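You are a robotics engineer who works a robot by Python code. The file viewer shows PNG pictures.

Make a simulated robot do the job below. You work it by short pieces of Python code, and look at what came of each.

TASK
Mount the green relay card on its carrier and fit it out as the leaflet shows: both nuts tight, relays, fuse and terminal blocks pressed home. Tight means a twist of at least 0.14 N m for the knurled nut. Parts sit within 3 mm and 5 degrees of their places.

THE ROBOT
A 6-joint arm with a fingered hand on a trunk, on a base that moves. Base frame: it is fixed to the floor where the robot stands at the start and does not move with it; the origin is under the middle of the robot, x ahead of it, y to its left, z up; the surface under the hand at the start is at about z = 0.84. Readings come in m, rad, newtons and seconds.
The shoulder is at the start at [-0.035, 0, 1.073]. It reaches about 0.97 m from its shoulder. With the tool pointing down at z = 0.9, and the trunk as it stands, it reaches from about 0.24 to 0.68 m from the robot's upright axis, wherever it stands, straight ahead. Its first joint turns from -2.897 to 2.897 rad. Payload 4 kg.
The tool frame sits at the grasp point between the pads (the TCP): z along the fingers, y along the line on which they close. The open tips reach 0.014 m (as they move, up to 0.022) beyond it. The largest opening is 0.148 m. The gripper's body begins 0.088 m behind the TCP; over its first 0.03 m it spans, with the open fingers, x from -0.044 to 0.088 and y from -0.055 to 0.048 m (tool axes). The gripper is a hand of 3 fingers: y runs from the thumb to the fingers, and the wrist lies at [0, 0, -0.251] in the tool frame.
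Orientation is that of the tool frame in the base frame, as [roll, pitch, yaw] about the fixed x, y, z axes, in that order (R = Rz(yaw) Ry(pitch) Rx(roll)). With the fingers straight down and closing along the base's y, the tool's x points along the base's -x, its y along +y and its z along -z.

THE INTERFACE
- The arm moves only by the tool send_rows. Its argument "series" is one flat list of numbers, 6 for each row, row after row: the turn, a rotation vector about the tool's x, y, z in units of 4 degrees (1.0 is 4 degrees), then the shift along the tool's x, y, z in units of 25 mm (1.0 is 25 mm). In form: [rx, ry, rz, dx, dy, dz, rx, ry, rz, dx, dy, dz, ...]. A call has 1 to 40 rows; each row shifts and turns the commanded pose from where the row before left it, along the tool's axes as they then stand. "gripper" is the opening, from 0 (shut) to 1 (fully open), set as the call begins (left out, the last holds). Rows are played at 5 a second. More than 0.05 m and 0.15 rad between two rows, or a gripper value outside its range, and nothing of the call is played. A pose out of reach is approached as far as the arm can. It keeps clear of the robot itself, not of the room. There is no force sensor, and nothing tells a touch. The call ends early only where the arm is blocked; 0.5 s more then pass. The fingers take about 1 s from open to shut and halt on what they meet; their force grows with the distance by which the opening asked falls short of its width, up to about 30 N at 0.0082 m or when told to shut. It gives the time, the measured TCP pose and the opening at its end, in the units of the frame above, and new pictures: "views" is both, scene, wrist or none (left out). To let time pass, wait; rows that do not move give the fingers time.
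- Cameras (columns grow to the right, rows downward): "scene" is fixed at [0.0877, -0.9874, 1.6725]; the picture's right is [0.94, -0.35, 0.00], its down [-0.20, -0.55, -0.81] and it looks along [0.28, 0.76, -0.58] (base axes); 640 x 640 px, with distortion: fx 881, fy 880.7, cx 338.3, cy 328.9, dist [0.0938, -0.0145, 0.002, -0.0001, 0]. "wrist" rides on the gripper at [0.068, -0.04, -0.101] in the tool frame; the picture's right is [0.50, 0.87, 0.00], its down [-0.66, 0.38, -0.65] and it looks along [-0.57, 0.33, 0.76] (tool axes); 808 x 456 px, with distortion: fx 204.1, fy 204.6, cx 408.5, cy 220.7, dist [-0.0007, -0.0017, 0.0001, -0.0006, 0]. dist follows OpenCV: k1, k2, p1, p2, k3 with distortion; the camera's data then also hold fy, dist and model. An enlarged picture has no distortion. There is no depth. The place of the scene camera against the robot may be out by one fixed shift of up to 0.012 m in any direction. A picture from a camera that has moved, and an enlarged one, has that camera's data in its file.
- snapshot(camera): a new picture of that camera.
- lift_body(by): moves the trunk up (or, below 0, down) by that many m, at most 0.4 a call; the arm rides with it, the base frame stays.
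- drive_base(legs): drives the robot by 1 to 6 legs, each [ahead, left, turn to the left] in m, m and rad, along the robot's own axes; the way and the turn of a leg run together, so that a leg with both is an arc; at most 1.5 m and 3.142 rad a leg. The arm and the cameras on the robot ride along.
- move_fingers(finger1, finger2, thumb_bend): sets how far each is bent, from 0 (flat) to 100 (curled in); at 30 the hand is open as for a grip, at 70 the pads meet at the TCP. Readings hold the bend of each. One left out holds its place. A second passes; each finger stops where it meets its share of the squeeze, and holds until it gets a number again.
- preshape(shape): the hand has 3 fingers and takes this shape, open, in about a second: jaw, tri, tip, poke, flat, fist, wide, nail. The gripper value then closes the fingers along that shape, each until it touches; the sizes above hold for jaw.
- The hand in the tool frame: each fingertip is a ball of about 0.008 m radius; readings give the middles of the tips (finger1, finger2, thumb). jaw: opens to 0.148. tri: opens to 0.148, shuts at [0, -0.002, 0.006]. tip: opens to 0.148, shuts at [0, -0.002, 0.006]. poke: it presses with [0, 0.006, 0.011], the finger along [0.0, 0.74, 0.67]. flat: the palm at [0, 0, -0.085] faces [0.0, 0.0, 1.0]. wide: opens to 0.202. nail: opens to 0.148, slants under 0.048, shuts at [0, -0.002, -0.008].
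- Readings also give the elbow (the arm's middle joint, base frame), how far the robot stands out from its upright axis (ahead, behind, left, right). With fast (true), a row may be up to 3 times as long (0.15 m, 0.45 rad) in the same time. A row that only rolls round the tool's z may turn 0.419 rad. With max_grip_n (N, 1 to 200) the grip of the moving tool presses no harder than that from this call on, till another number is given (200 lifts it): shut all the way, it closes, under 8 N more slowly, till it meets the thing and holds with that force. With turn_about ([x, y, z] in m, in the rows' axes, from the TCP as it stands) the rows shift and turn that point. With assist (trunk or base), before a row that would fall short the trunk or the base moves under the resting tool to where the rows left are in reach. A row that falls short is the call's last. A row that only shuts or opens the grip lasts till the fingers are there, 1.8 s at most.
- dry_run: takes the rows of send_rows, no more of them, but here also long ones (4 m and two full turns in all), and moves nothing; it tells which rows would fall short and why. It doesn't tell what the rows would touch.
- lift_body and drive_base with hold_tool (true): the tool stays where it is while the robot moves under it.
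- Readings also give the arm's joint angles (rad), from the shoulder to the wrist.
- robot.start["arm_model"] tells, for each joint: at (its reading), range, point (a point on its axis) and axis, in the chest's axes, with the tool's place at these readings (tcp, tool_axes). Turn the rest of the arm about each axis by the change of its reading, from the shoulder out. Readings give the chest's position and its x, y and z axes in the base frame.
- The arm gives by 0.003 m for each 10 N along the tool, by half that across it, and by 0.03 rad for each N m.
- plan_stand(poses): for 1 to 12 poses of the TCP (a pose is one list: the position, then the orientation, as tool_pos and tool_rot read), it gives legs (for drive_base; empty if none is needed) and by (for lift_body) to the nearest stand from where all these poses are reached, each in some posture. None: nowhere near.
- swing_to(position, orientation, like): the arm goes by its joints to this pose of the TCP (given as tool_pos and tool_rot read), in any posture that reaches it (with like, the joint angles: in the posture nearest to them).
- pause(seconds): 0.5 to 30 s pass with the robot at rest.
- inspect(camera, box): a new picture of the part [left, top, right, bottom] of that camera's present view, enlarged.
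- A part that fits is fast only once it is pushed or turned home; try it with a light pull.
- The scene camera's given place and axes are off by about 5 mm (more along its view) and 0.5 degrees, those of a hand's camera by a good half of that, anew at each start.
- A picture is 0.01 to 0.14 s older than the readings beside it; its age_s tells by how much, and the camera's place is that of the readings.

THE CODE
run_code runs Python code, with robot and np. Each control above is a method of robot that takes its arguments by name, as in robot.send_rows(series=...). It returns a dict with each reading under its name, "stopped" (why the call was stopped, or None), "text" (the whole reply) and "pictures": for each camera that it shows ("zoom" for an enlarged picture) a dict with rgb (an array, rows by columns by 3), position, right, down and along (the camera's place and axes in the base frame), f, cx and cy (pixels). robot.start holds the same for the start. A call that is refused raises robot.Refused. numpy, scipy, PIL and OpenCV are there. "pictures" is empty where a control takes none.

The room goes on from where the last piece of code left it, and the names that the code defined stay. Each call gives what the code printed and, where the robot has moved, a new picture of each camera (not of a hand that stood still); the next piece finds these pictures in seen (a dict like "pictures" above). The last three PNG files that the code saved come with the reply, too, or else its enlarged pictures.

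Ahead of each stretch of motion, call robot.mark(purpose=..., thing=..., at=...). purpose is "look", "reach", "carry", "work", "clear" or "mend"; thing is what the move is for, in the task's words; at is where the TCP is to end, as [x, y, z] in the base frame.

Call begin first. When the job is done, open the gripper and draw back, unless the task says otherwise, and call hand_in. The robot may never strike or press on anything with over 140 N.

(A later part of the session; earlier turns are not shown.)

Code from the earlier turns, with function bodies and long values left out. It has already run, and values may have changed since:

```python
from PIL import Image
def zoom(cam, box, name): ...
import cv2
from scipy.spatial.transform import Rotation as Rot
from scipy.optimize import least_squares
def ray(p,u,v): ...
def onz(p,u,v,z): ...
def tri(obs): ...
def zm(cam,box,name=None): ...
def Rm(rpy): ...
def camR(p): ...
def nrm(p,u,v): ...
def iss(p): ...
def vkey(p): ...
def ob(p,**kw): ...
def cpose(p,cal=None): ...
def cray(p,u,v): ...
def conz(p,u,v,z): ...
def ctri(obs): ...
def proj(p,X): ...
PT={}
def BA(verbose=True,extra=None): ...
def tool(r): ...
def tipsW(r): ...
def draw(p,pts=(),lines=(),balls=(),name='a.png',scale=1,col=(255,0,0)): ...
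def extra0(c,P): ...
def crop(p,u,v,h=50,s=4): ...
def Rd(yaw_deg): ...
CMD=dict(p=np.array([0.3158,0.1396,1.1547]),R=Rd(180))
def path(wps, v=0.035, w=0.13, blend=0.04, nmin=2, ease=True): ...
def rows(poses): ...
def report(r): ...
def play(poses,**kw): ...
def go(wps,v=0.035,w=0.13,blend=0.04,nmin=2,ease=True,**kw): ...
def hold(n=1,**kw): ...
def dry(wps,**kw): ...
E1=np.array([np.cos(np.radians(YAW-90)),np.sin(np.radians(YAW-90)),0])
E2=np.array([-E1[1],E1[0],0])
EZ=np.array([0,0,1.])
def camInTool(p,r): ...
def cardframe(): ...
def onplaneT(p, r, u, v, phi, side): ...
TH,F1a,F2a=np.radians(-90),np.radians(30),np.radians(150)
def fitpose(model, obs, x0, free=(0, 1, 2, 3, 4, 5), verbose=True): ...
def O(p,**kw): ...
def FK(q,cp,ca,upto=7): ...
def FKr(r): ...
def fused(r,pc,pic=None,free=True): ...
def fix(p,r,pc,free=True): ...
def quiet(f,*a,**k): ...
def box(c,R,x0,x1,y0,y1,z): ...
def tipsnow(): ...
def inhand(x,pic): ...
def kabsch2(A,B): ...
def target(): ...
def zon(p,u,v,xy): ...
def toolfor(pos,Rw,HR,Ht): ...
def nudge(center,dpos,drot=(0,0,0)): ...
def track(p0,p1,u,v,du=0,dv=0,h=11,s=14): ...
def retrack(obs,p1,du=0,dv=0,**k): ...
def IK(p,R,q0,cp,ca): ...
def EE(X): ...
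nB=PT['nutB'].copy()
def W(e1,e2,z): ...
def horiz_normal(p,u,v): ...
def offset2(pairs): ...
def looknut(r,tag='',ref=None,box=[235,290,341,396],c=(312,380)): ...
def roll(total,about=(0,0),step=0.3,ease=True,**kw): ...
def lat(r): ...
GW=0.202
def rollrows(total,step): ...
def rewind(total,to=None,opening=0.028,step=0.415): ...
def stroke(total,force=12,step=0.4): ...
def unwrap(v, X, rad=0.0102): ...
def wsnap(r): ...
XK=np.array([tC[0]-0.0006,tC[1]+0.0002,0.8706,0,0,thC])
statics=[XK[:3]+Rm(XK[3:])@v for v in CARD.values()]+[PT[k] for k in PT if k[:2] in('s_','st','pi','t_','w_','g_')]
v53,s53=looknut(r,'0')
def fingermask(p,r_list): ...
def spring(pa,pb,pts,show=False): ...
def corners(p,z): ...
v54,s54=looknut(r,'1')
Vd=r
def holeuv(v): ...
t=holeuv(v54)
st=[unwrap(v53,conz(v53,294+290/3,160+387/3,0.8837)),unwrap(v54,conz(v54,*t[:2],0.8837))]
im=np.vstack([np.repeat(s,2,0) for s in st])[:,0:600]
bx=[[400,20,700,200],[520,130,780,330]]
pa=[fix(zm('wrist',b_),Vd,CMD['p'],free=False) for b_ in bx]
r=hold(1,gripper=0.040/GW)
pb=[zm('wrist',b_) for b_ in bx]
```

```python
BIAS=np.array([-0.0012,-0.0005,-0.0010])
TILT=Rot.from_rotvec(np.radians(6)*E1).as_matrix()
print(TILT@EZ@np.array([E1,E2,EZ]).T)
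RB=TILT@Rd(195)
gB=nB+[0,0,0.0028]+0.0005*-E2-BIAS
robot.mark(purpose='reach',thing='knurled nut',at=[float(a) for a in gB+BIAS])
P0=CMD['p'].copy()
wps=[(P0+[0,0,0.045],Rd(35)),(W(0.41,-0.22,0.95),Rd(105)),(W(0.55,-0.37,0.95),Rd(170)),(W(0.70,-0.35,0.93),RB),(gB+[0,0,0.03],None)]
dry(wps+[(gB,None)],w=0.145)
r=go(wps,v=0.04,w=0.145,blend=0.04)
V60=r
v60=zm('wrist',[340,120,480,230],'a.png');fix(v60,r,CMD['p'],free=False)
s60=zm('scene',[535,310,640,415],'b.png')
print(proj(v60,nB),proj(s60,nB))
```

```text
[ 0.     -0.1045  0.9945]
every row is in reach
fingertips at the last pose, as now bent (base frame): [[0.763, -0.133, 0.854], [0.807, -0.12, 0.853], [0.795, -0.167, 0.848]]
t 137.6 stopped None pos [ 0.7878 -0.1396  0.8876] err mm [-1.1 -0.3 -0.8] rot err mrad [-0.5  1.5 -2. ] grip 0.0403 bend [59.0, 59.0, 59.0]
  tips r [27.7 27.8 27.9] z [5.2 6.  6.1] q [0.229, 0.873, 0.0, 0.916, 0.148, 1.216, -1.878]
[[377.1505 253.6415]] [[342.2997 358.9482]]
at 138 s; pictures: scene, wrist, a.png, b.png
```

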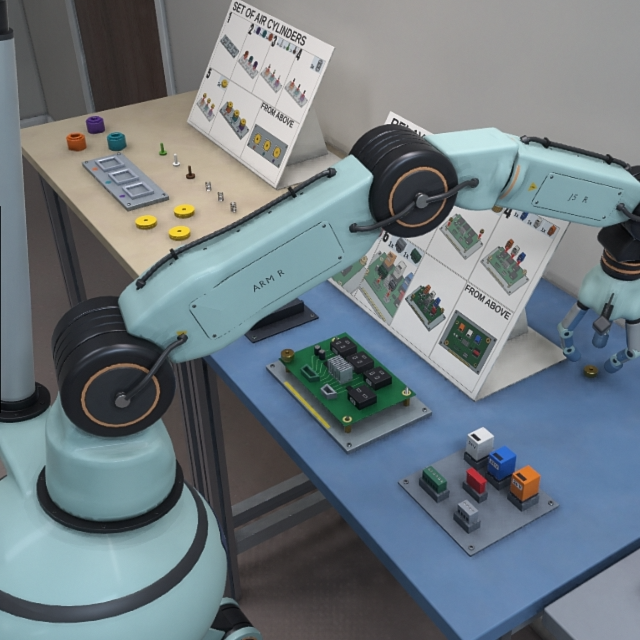

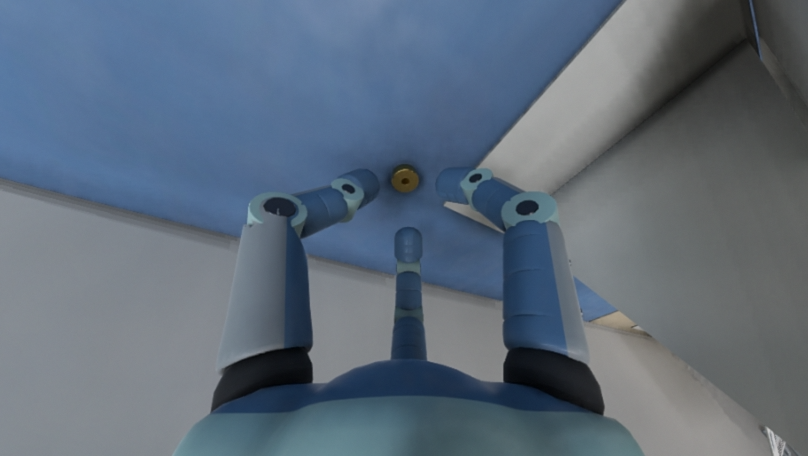

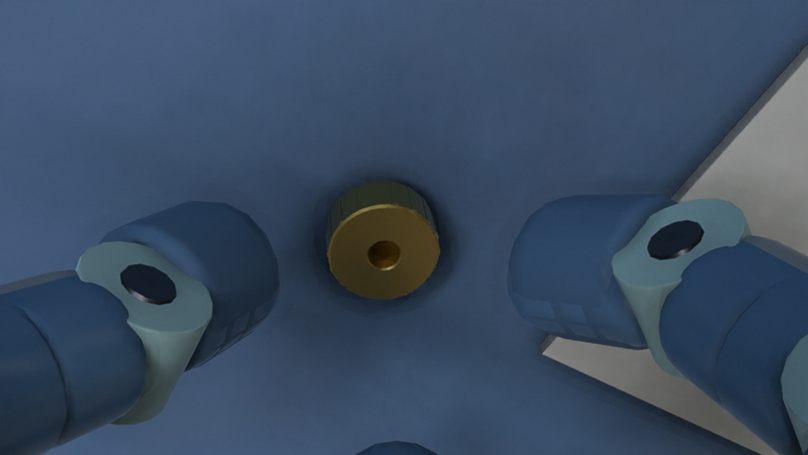

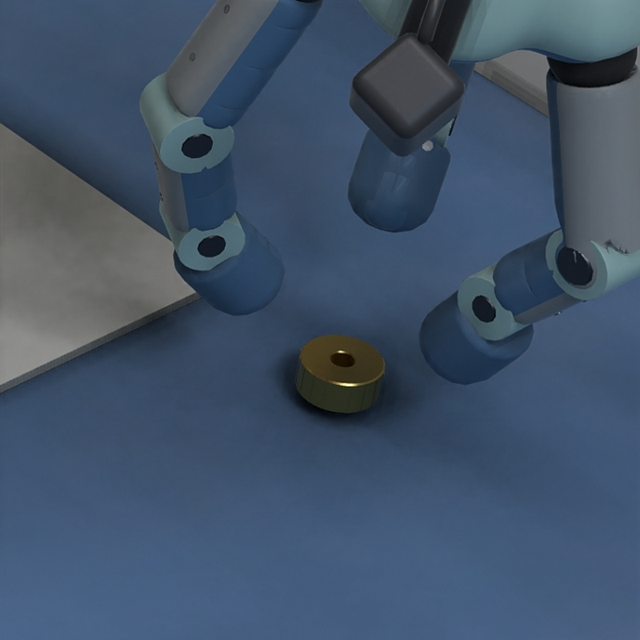

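```python
nBw=conz(v60,384,255,nB[2]);print(nBw,nB)
g=np.r_[(nBw[:2]+nB[:2])/2,0.858]-BIAS
r=go([(g,None)],v=0.01,gripper=0.033/GW)
V61=r
v61=zm('wrist',[340,140,480,250],'a.png');fix(v61,r,CMD['p'],free=False)
print(proj(v61,nB),tipsW(r))
```

```text
[ 0.787  -0.1381  0.8546] [ 0.7876 -0.1393  0.8546]
t 138.9 stopped None pos [ 0.7868 -0.1401  0.8576] err mm [-1.7 -1.9 -1.4] rot err mrad [-0.5  1.5 -2. ] grip 0.0322 bend [61.0, 61.0, 61.0]
  tips r [23.7 24.3 23.8] z [6.1 5.6 5.5] q [0.227, 0.908, 0.0, 0.934, 0.152, 1.164, -1.885]
[[389.9639 279.5134]] [[ 0.7637 -0.1334  0.8527]
 [ 0.8038 -0.1223  0.8534]
 [ 0.7932 -0.1623  0.8496]]
at 139 s; pictures: scene, wrist, a.png
```

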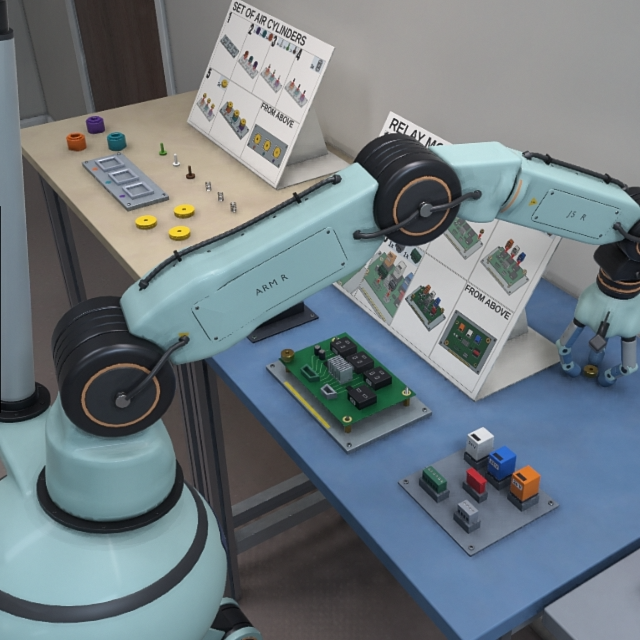

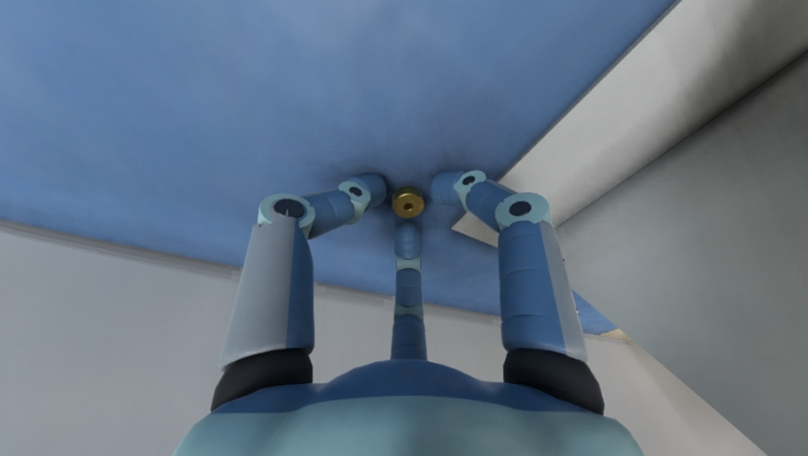

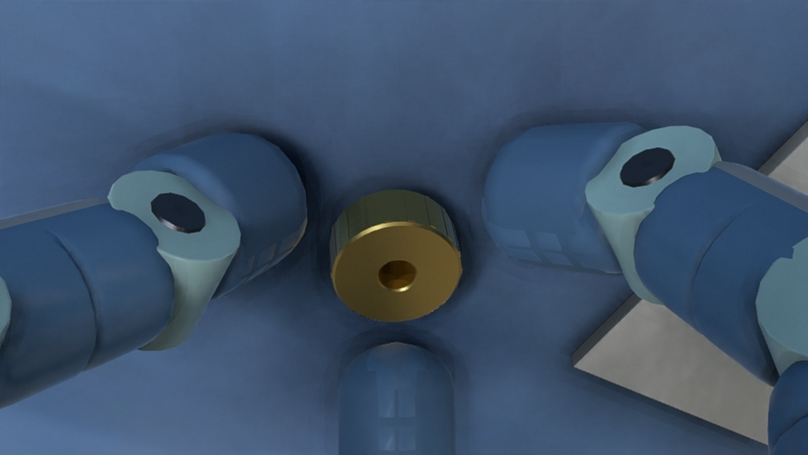

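```python
p=CMD['p']+[0,0,-0.0017]
r=play([(p,CMD['R'])]*6,gripper=0.0,max_grip_n=12);print(r['fingertips'])
stud2=PT['st_fr'].copy()
if 0.012<r['grip_width']<0.019:
    robot.mark(purpose='carry',thing='knurled nut',at=[float(a) for a in stud2+[0,0,0.008]])
    r=go([(CMD['p']+[0,0,0.022]-0.003*E2,None)],v=0.008);print(r['fingertips'])
V62=r
v62=zm('wrist',[340,140,480,250],'a.png');fix(v62,r,CMD['p'],free=False)
s62=zm('scene',[535,310,640,415],'b.png')
```

```text
t 140.4 stopped None pos [ 0.7872 -0.1388  0.8562] err mm [-1.3 -0.6 -1.1] rot err mrad [-0.5  1.5 -2. ] grip 0.0168 bend [66.0, 67.0, 65.0]
  tips r [16.7 13.8 15.3] z [4.7 4.7 5.4] q [0.227, 0.909, 0.0, 0.934, 0.152, 1.161, -1.885]
[[0.0145, 0.0082, 0.0047], [-0.0119, 0.0069, 0.0047], [0.0, -0.0153, 0.0054]]
t 141.8 stopped None pos [ 0.7878 -0.1417  0.8801] err mm [-1.4 -0.6  0.8] rot err mrad [-0.5  1.5 -2. ] grip 0.0168 bend [66.0, 67.0, 65.0]
  tips r [16.7 13.8 15.3] z [4.7 4.7 5.4] q [0.232, 0.88, 0.0, 0.927, 0.152, 1.199, -1.885]
[[0.0145, 0.0082, 0.0047], [-0.0119, 0.0069, 0.0047], [0.0, -0.0153, 0.0054]]
at 142 s; pictures: scene, wrist, a.png, b.png
```

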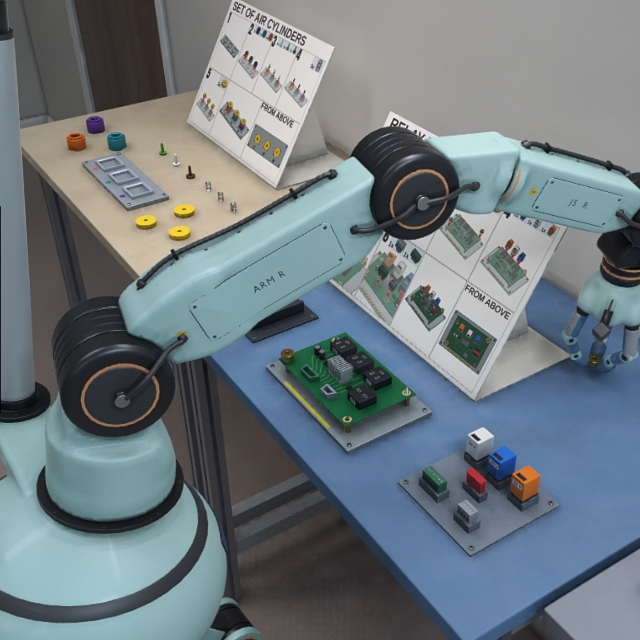

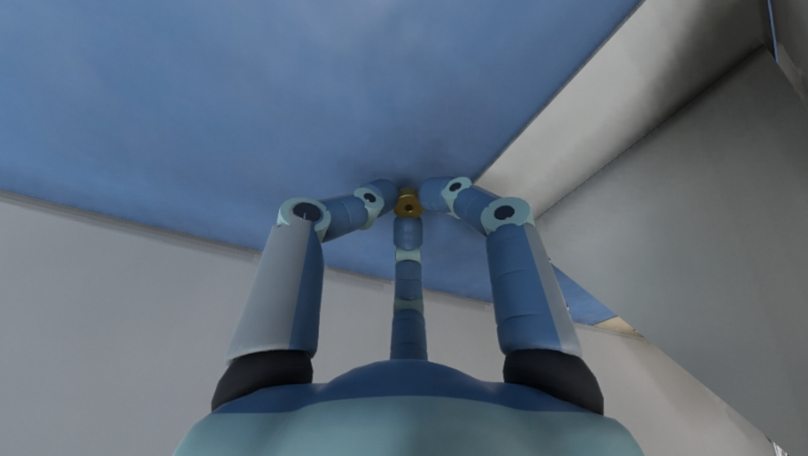

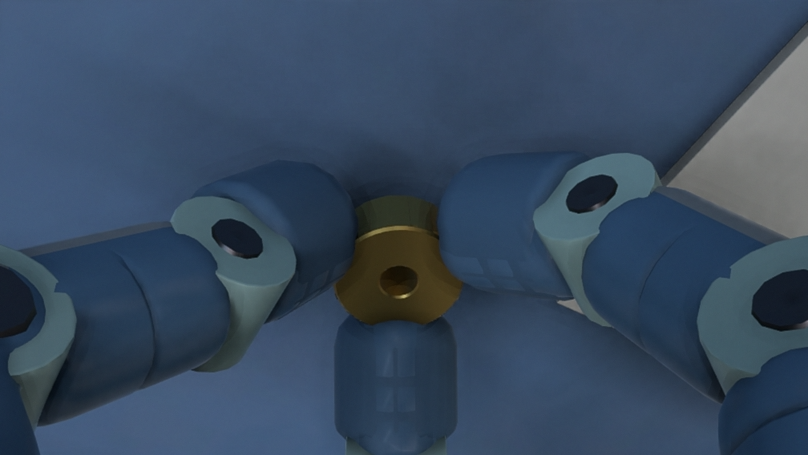

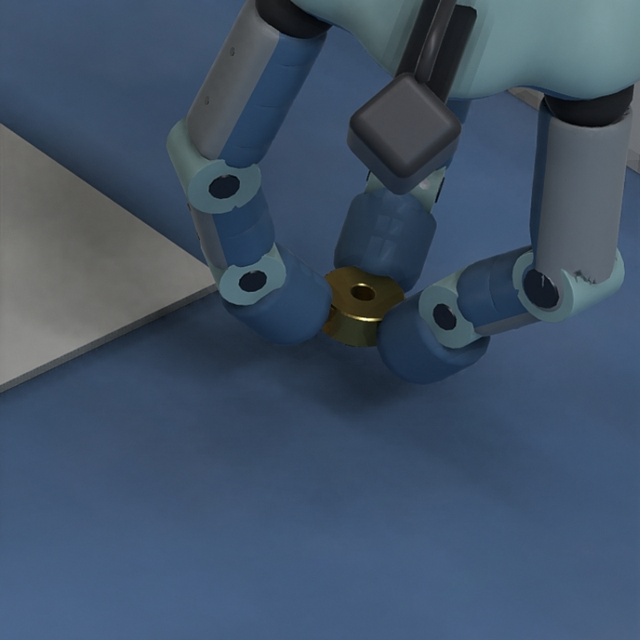

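```python
def circle(c,axis,rad,n=48):
    axis=axis/np.linalg.norm(axis);a=np.cross(axis,[1,0,0]);a/=np.linalg.norm(a);b=np.cross(axis,a);t=np.linspace(0,2*np.pi,n)[:,None]
    return list(c+rad*(np.cos(t)*a+np.sin(t)*b))
def nutlines(c,ax): return [circle(c,ax,0.0098),circle(c,ax,0.003),circle(c-ax*0.009,ax,0.01)]
R,o=v62['tool']
Xn,e=ctri([(v62,398,283),(s62,362,291)]);print((Xn-o)@R*1000,e)
oo,d=cray(v62,398,283);Xw=oo+d*((0.0025-(oo-o)@R[:,2])/(d@R[:,2]));print((Xw-o)@R*1000)
v62z=zm('wrist',[375,178,441,232]);fix(v62z,V62,CMD['p'],free=False)
ims=[draw(v62z,lines=nutlines(Xw,ax),name=None)[:,150:660] for ax in (EZ,-R[:,2])]
ims2=[cv2.resize(draw(s62,lines=nutlines(conz(s62,362,291,Xw[2]),ax),name=None,scale=4)[1000:1455,1200:1710],(510,455)) for ax in (EZ,-R[:,2])]
Image.fromarray(np.vstack([np.hstack(ims),np.hstack(ims2)])).save('a.png')
```

```text
[-1.5284  1.4729  4.8222] [0.57, 0.57]
[0.3542 1.0449 2.5   ]
at 142 s; pictures: a.png
```

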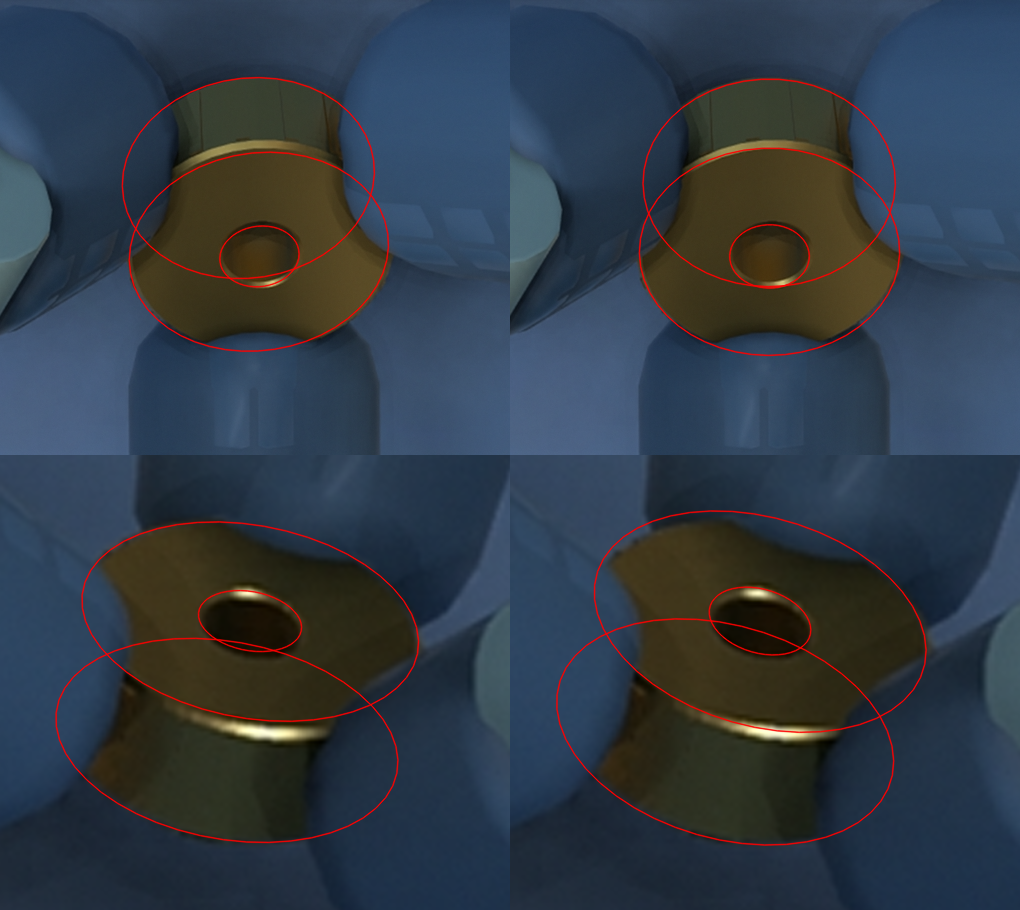

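```python
nh2=np.array([0.0002,0.0011,0.0027])
T3=Rot.from_rotvec(np.radians(3)*E1).as_matrix()
RS2=Rm([0,0,np.radians(106-195)])@T3@Rd(195)
ph=stud2+[0,0,0.013+0.005]-RS2@nh2-BIAS
wps=[(W(0.70,-0.355,0.93),None),(W(0.55,-0.36,0.945),Rm([0,0,np.radians(-20)])@T3@Rd(195)),(W(0.47,-0.26,0.935),Rm([0,0,np.radians(-70)])@T3@Rd(195)),(ph+[0,0,0.015],RS2),(ph,None)]
r=go(wps,v=0.035,w=0.14,blend=0.04)
V63=r;print(r['fingertips'])
BX2=[354,338,460,444]
def looknut2(r,tag=''):
    v=zm('wrist',[340,140,480,250]);fix(v,r,CMD['p'],free=False);s=zm('scene',BX2)
    Image.fromarray(np.hstack([crop(v,404,270,110,3),crop(s,320,310,110,3)])).save('a%s.png'%tag);return v,s
v63,s63=looknut2(r)
print(proj(v63,stud2),proj(v63,stud2-[0,0,0.008]),proj(s63,stud2),proj(s63,stud2-[0,0,0.008]))
```

```text
t 145.9 stopped None pos [ 0.5039 -0.1106  0.9013] err mm [-0.4 -0.5 -1.1] rot err mrad [4.4 2.  1. ] grip 0.0172 bend [66.0, 67.0, 65.0]
  tips r [16.7 13.8 15.3] z [4.7 4.7 5.4] q [0.087, 0.148, 0.0, 2.232, 0.047, 0.543, -0.175]
[[0.0145, 0.0082, 0.0047], [-0.0119, 0.0069, 0.0047], [0.0, -0.0153, 0.0054]]
[[390.8266 213.4485]] [[388.8853 187.7954]] [[319.367  296.5405]] [[318.2225 323.105 ]]
at 146 s; pictures: scene, wrist, a.png
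```

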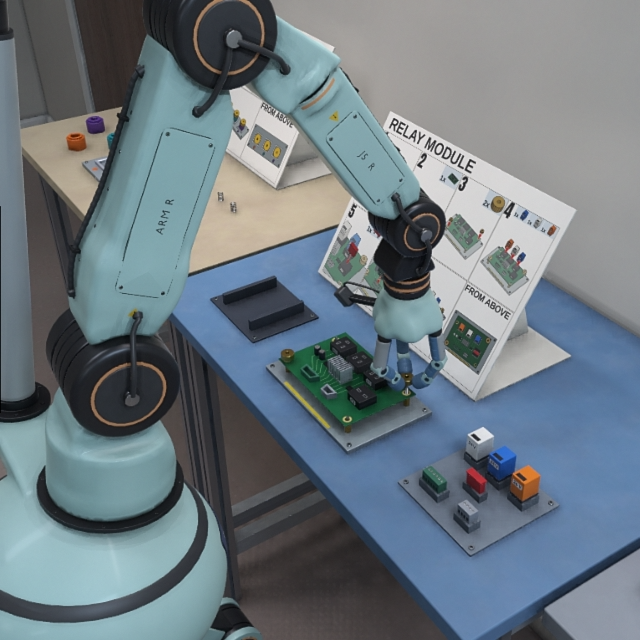

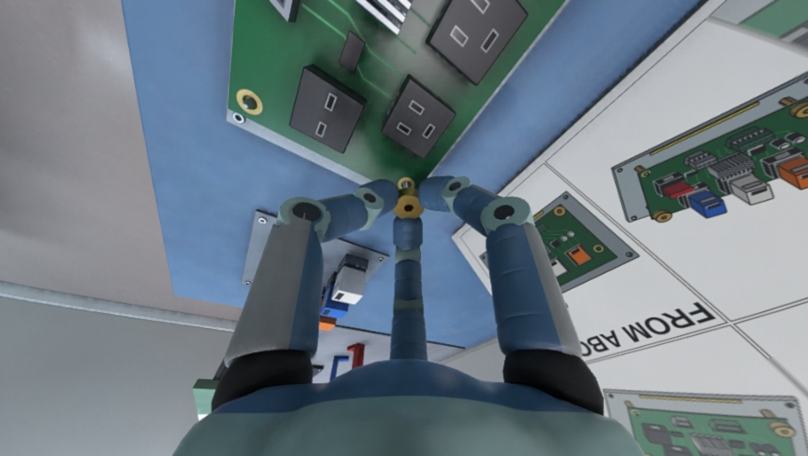

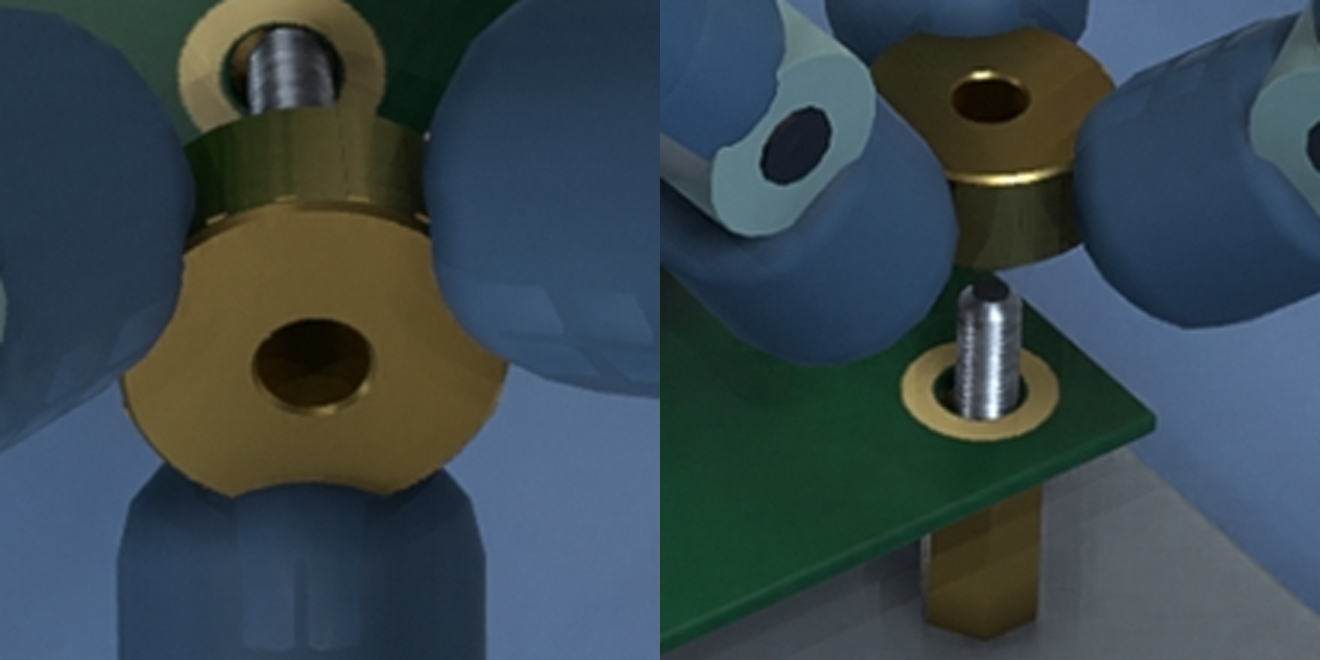

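```python
a=(398.3,282);b=(320,232.7)
o2=offset2([(v63,a,(391,186.7),stud2),(s63,b,(320,297),stud2)]);print(o2*1000)
Xn,e=ctri([(v63,*a),(s63,*b)]);print(Xn,e,stud2)
R,o=v63['tool']
ims=[draw(v63,lines=nutlines(conz(v63,*a,Xn[2]),ax),name=None,scale=3)[560:1060,950:1450] for ax in (EZ,-R[:,2])]
ims2=[draw(s63,lines=nutlines(conz(s63,*b,Xn[2]),ax),name=None,scale=4)[760:1260,1030:1530] for ax in (EZ,-R[:,2])]
Image.fromarray(np.vstack([np.hstack(ims),np.hstack(ims2)])).save('a.png')
```

```text
[-0.5174  0.3937]
[ 0.5041 -0.1096  0.8996] [0.2, 0.2] [ 0.5042 -0.1101  0.8808]
at 146 s; pictures: a.png
```

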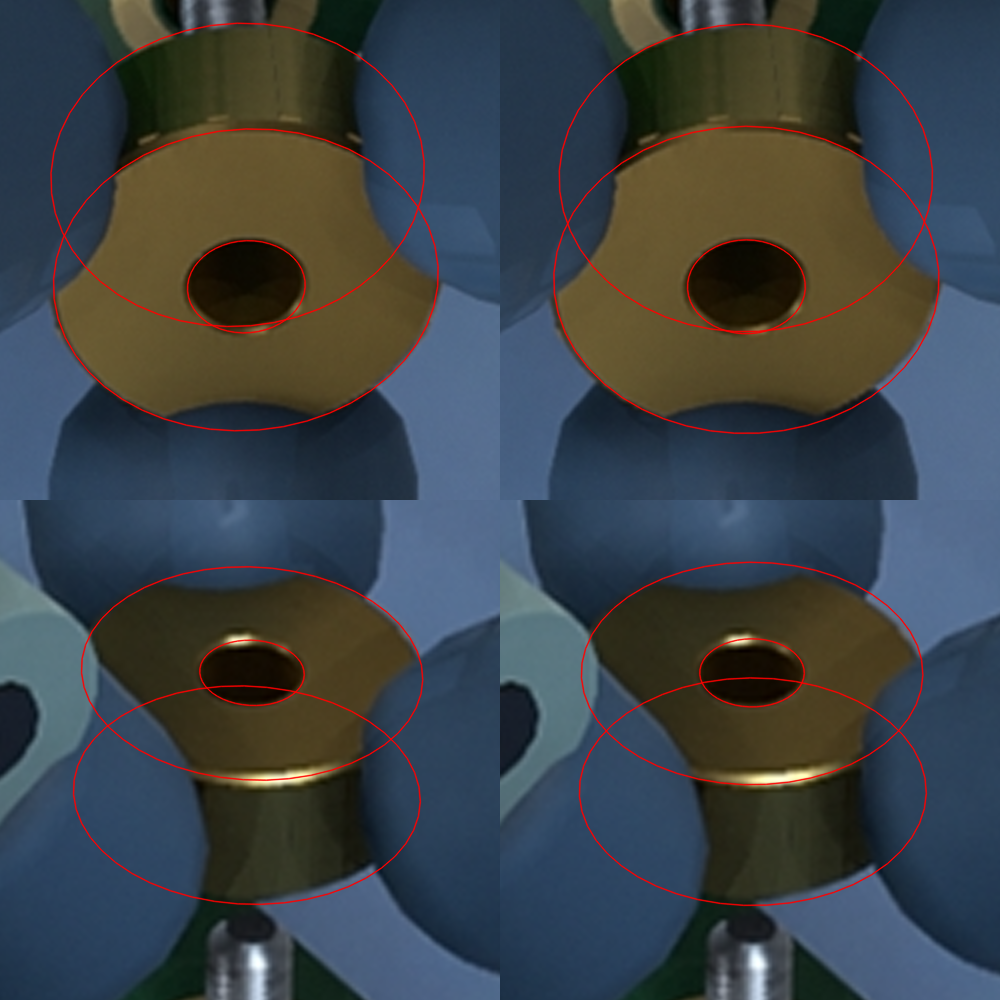

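```python
r=go([(CMD['p']+np.r_[-o2*0.8,-0.003],None),(CMD['p']+np.r_[-o2*0.8,-0.0085],None)],v=0.003,blend=0)
V64=r;print(r['fingertips'])
v64,s64=looknut2(r)
a=track(v63,v64,*a,h=25)[:2];b=track(s63,s64,*b,0,28,h=14)[:2];print(a,b)
print(ctri([(v64,*a),(s64,*b)]),stud2,zon(s64,*b,stud2))
```

```text
t 147.1 stopped None pos [ 0.5049 -0.1112  0.893 ] err mm [ 0.2 -0.8 -0.9] rot err mrad [4.4 2.  2. ] grip 0.0167 bend [66.0, 67.0, 65.0]
  tips r [16.7 13.7 15.3] z [4.7 5.4 5.4] q [0.089, 0.169, 0.0, 2.234, 0.049, 0.518, -0.18]
[[0.0145, 0.0082, 0.0047], [-0.0116, 0.0072, 0.0054], [0.0, -0.0153, 0.0054]]
(np.float64(398.31666512526573), np.float64(282.1201212182641)) (np.float64(323.7054923772812), np.float64(262.734715205431))
(array([ 0.5052, -0.1101,  0.8909]), [0.36, 0.36]) [ 0.5042 -0.1101  0.8808] 0.8909008244862083
at 147 s; pictures: scene, wrist, a.png
```

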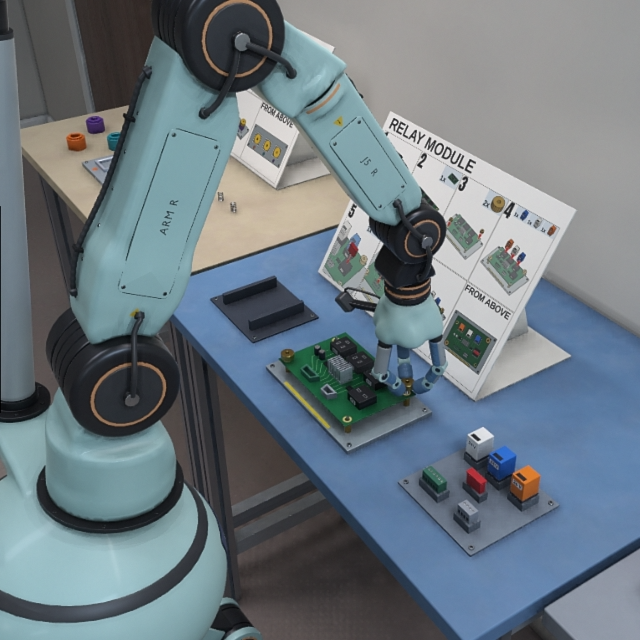

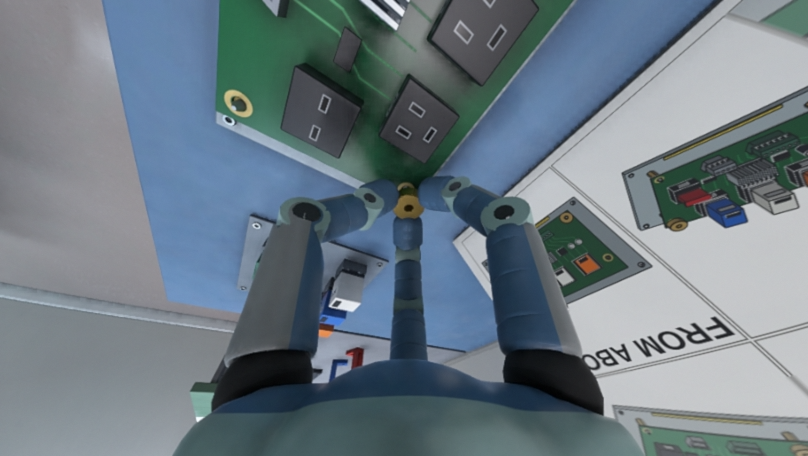

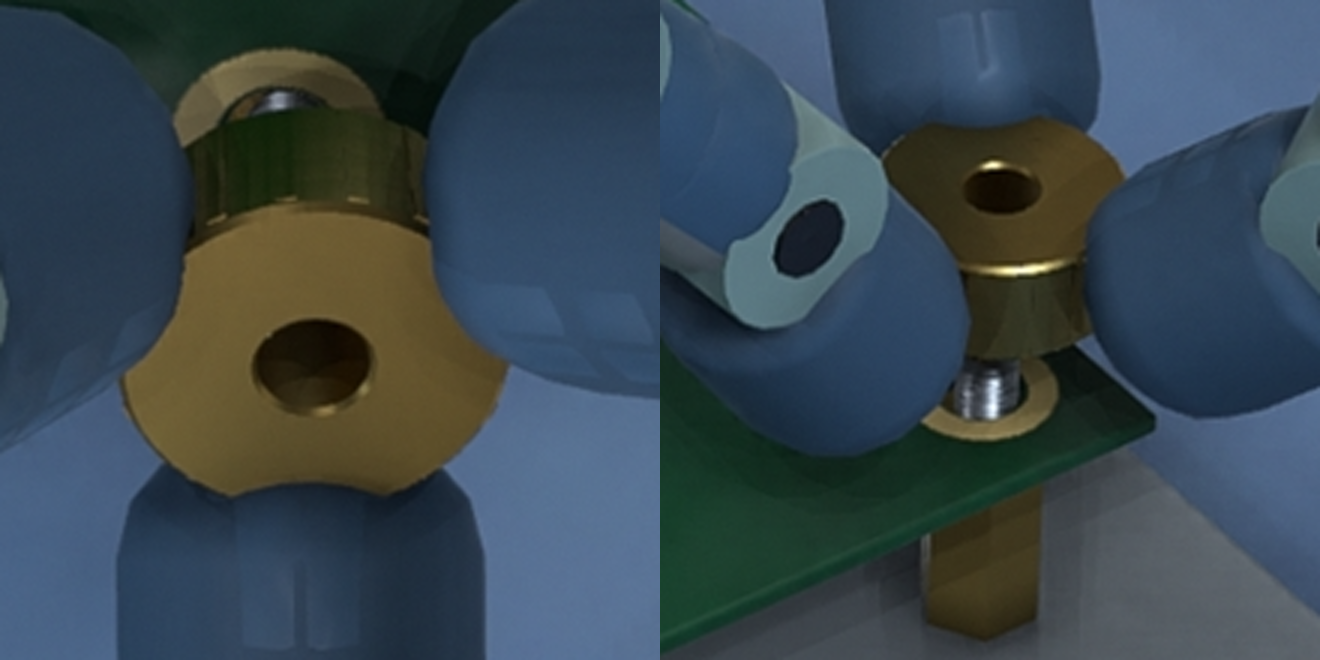

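```python
robot.mark(purpose='work',thing='knurled nut',at=[float(a) for a in CMD['p']-[0,0,0.009]])
p1=CMD['p']+[-0.0006,0,-0.0058];R1=CMD['R'].copy();c=p1+R1@nh2
ps=path([(p1,None)],v=0.003)
for t in (0,-0.08,-0.2,-0.33,-0.46,-0.58,-0.64):
    Q=Rm([0,0,t]);ps.append((c+Q@(p1-c),Q@R1))
r=play(ps)
V65=r;print(r['fingertips'],lat(r))
v65,s65=looknut2(r)
a=track(v64,v65,*a,h=25)[:2];t=track(s64,s65,*b,0,13,h=12);b=t[:2];print(a,t)
print(zon(s65,*b,stud2))
```

```text
t 149.7 stopped None pos [ 0.5033 -0.1114  0.8876] err mm [-0.7 -1.8 -0.5] rot err mrad [ 0.9 -2.7 -3. ] grip 0.016 bend [66.0, 67.0, 65.0]
  tips r [15.3 15.  15.3] z [5.  6.2 5.4] q [0.059, 0.18, 0.0, 2.236, -0.042, 0.51, 0.571]
[[0.0129, 0.0082, 0.005], [-0.0133, 0.0069, 0.0062], [0.0, -0.0153, 0.0054]] [ 0.7  0.7 -0. ]
(np.float64(396.5147342506796), np.float64(287.9235610291362)) (np.float64(321.4569365531206), np.float64(276.26526964902877), np.float32(0.8502963))
0.8868485022985079
at 150 s; pictures: scene, wrist, a.png
```

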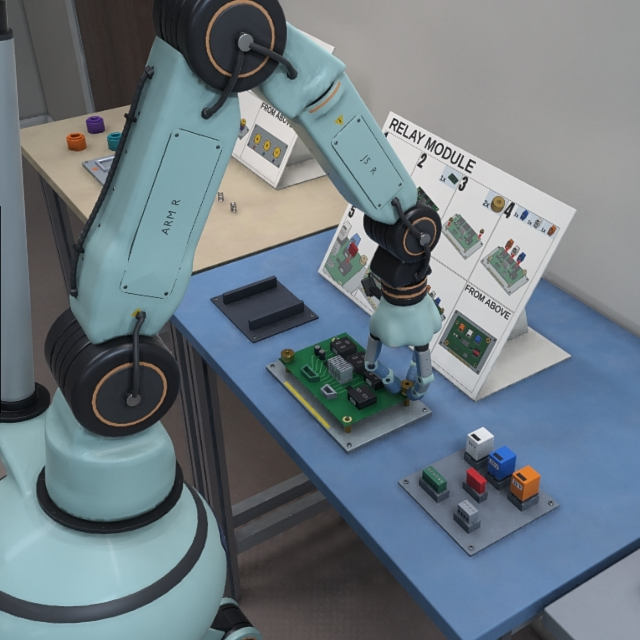

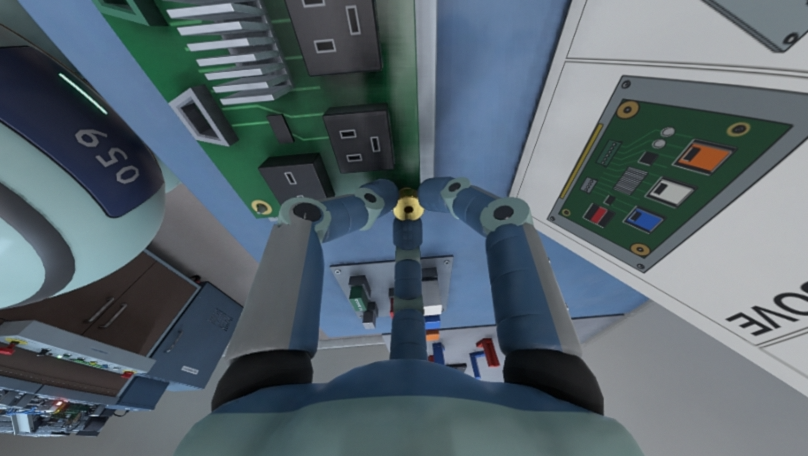

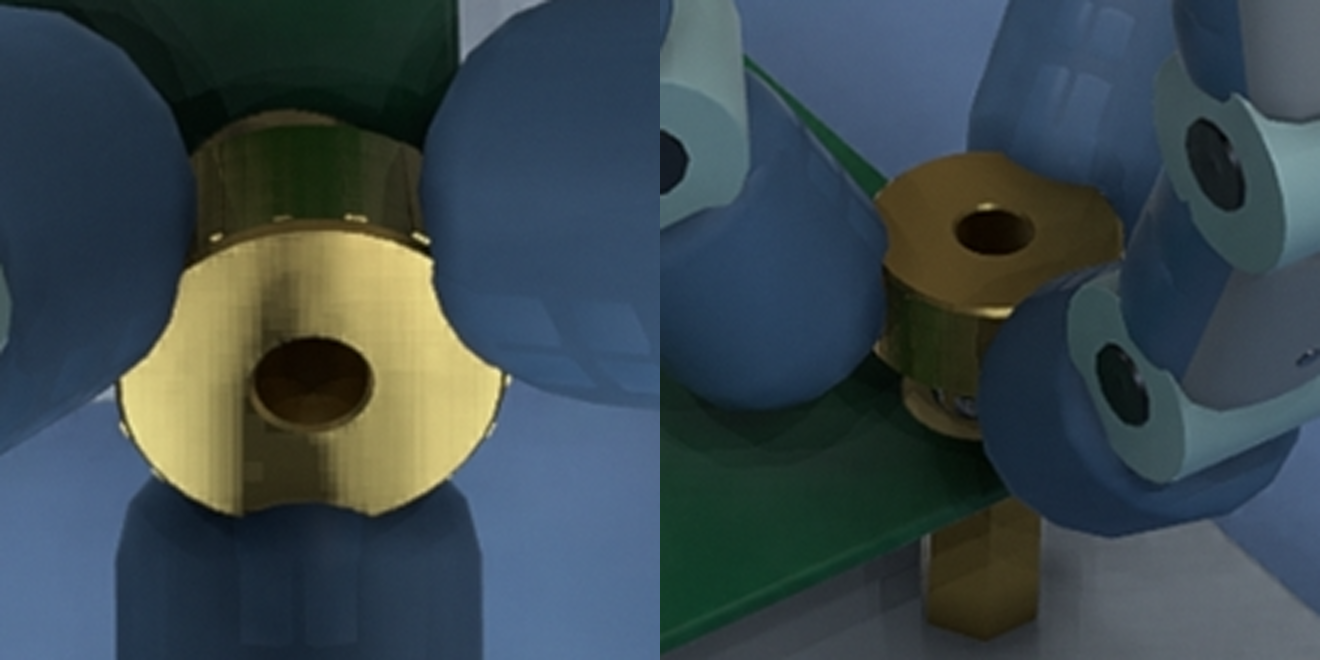

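```python
ztop=0.8868
axis_xy=stud2[:2]+[0.0003,-0.0002]
B2=np.array([-0.0004,-0.0008,-0.0008])
yaw_now=np.degrees(np.arctan2(CMD['R'][1,0],CMD['R'][0,0]))
pu=np.r_[axis_xy,ztop+0.018]-B2
r=play([(CMD['p'].copy(),CMD['R'])]+path([(pu,Rd(yaw_now))],v=0.008),gripper=0.027/GW)
ser=sum(rollrows(-3.33,0.415),[])
r=robot.send_rows(series=ser,gripper=0.008/GW);CMD['R']=CMD['R']@Rm([0,0,-3.33]);report(r)
print(r['fingertips'],tipsW(r))
V66=r
v66,s66=looknut2(r)
```

```text
t 151.8 stopped None pos [ 0.5062 -0.1095  0.9036] err mm [ 1.3 -0.  -2. ] rot err mrad [-0.2 -0.6 -0. ] grip 0.0258 bend [63.0, 63.0, 63.0]
  tips r [21.7 21.7 21.2] z [5.9 6.2 5.6] q [0.079, 0.168, 0.0, 2.183, 0.023, 0.623, 0.496]
t 154.0 stopped None pos [ 0.5059 -0.1095  0.9036] err mm [ 1. -0. -2.] rot err mrad [ 0.9 -0.8  0.2] grip 0.0084 bend [68.0, 68.0, 68.0]
  tips r [11.9 11.2 12.2] z [6.6 6.1 5.7] q [0.08, 0.168, 0.0, 2.185, 0.028, 0.621, -2.841]
[[0.0101, 0.0062, 0.0066], [-0.0095, 0.0059, 0.0061], [-0.0001, -0.0122, 0.0057]] [[ 0.4981 -0.1184  0.897 ]
 [ 0.5017 -0.0991  0.8975]
 [ 0.5179 -0.1115  0.8979]]
at 154 s; pictures: scene, wrist, a.png
```

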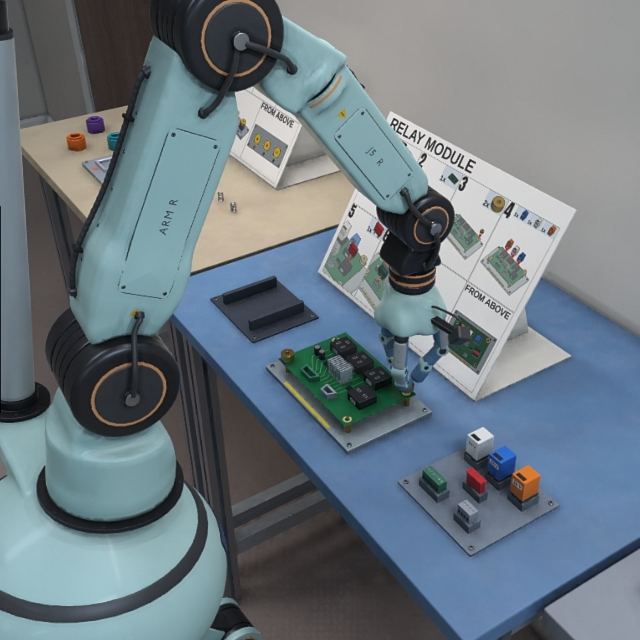

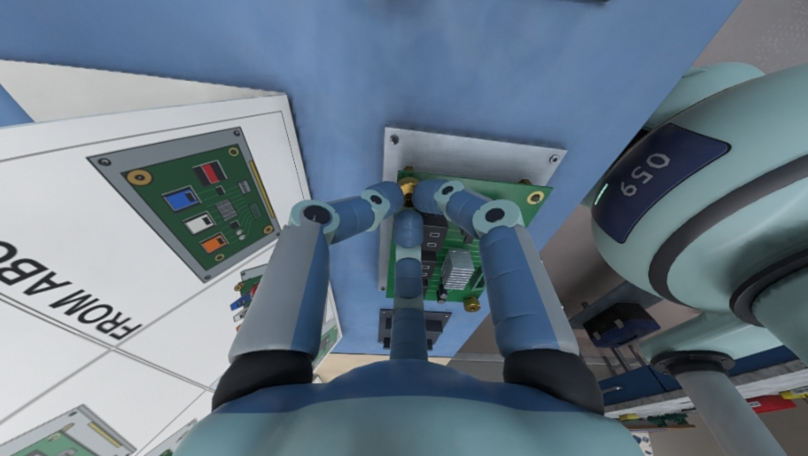

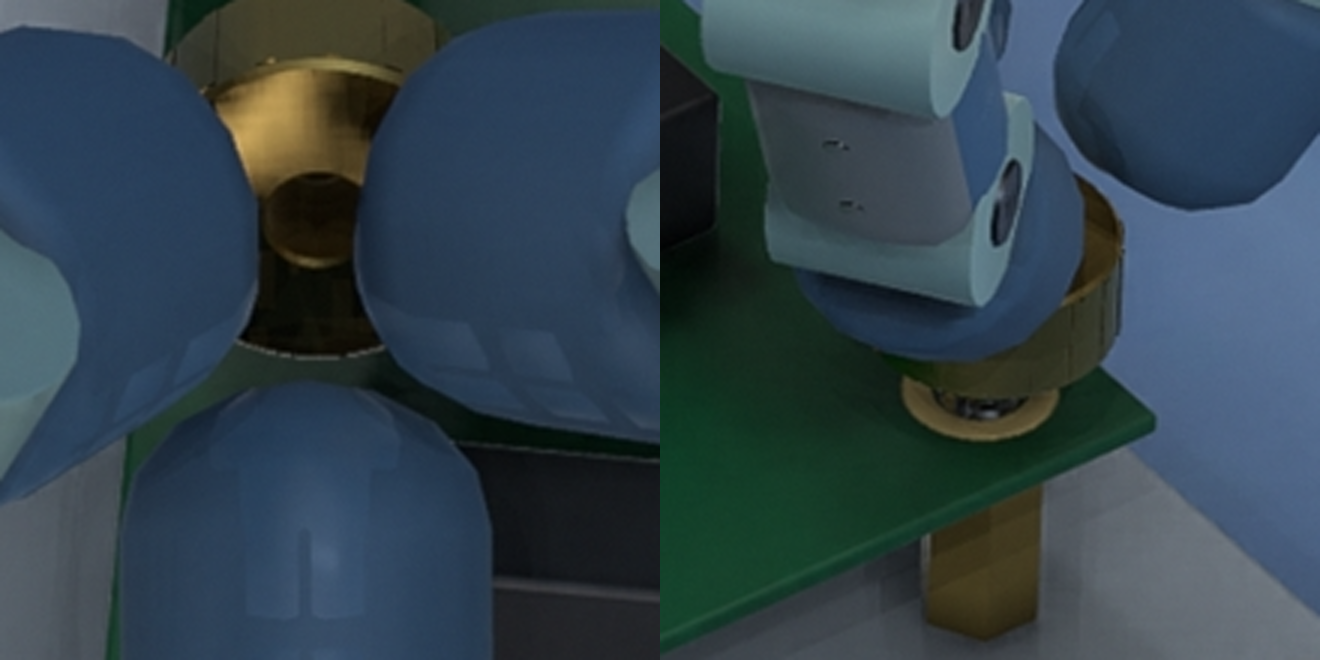

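```python
R,o=v66['tool'];Xn=conz(v66,399.7,233,0.8868);print(Xn,(Xn-o)*1000)
pd_=CMD['p']+[-0.0008,0,-0.0062]
def topspin(pd_,total,up=None,back=None):
    ser=[]
    if up is not None:
        ser+=rows([(CMD['p']+[0,0,up],CMD['R']),(CMD['p']+[0,0,up],CMD['R'])][:1]);CMD['p']=CMD['p']+[0,0,up]
        ser+=sum(rollrows(-back,0.415),[]);CMD['R']=CMD['R']@Rm([0,0,-back])
    ser+=rows([(CMD['p']+(pd_-CMD['p'])*0.7,CMD['R']),(pd_,CMD['R'])]);CMD['p']=np.array(pd_)
    ser+=sum(rollrows(total,0.4),[]);CMD['R']=CMD['R']@Rm([0,0,total])
    r=robot.send_rows(series=ser);report(r);print('  lat',lat(r))
    if r['stopped']: print(r['text'])
    return r
def shownut2(r,tag=''):
    v=zm('wrist',[340,140,480,250]);fix(v,r,CMD['p'],free=False);s=zm('scene',BX2)
    L=[]
    for z in (0.8868,0.8836):
        L+=[circle(np.r_[axis_xy,z-0.009],EZ,0.01)]
    im=draw(s,lines=L,name=None,scale=4)[960:1520,1000:1560]
    Image.fromarray(np.hstack([cv2.resize(crop(v,404,250,110,3),(560,560)),im])).save('a%s.png'%tag);return v,s
_=shownut2(V66,'0')
r=topspin(pd_,5.65)
V67=r;v67,s67=shownut2(r,'1')
```

```text
[ 0.5038 -0.1095  0.8868] [ -1.5948   0.3204 -17.0295]
t 157.8 stopped None pos [ 0.5033 -0.1094  0.8974] err mm [-0.8  0.1 -2. ] rot err mrad [-0.7 -5.4 -5. ] grip 0.0093 bend [68.0, 67.0, 67.0]
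  tips r [11.9 12.3 12.2] z [6.6 5.5 5.7] q [0.077, 0.175, 0.0, 2.194, 0.019, 0.599, 2.826]
  lat [ 0.3  0.8 -0.1]
at 158 s; pictures: scene, wrist, a0.png, a1.png
```

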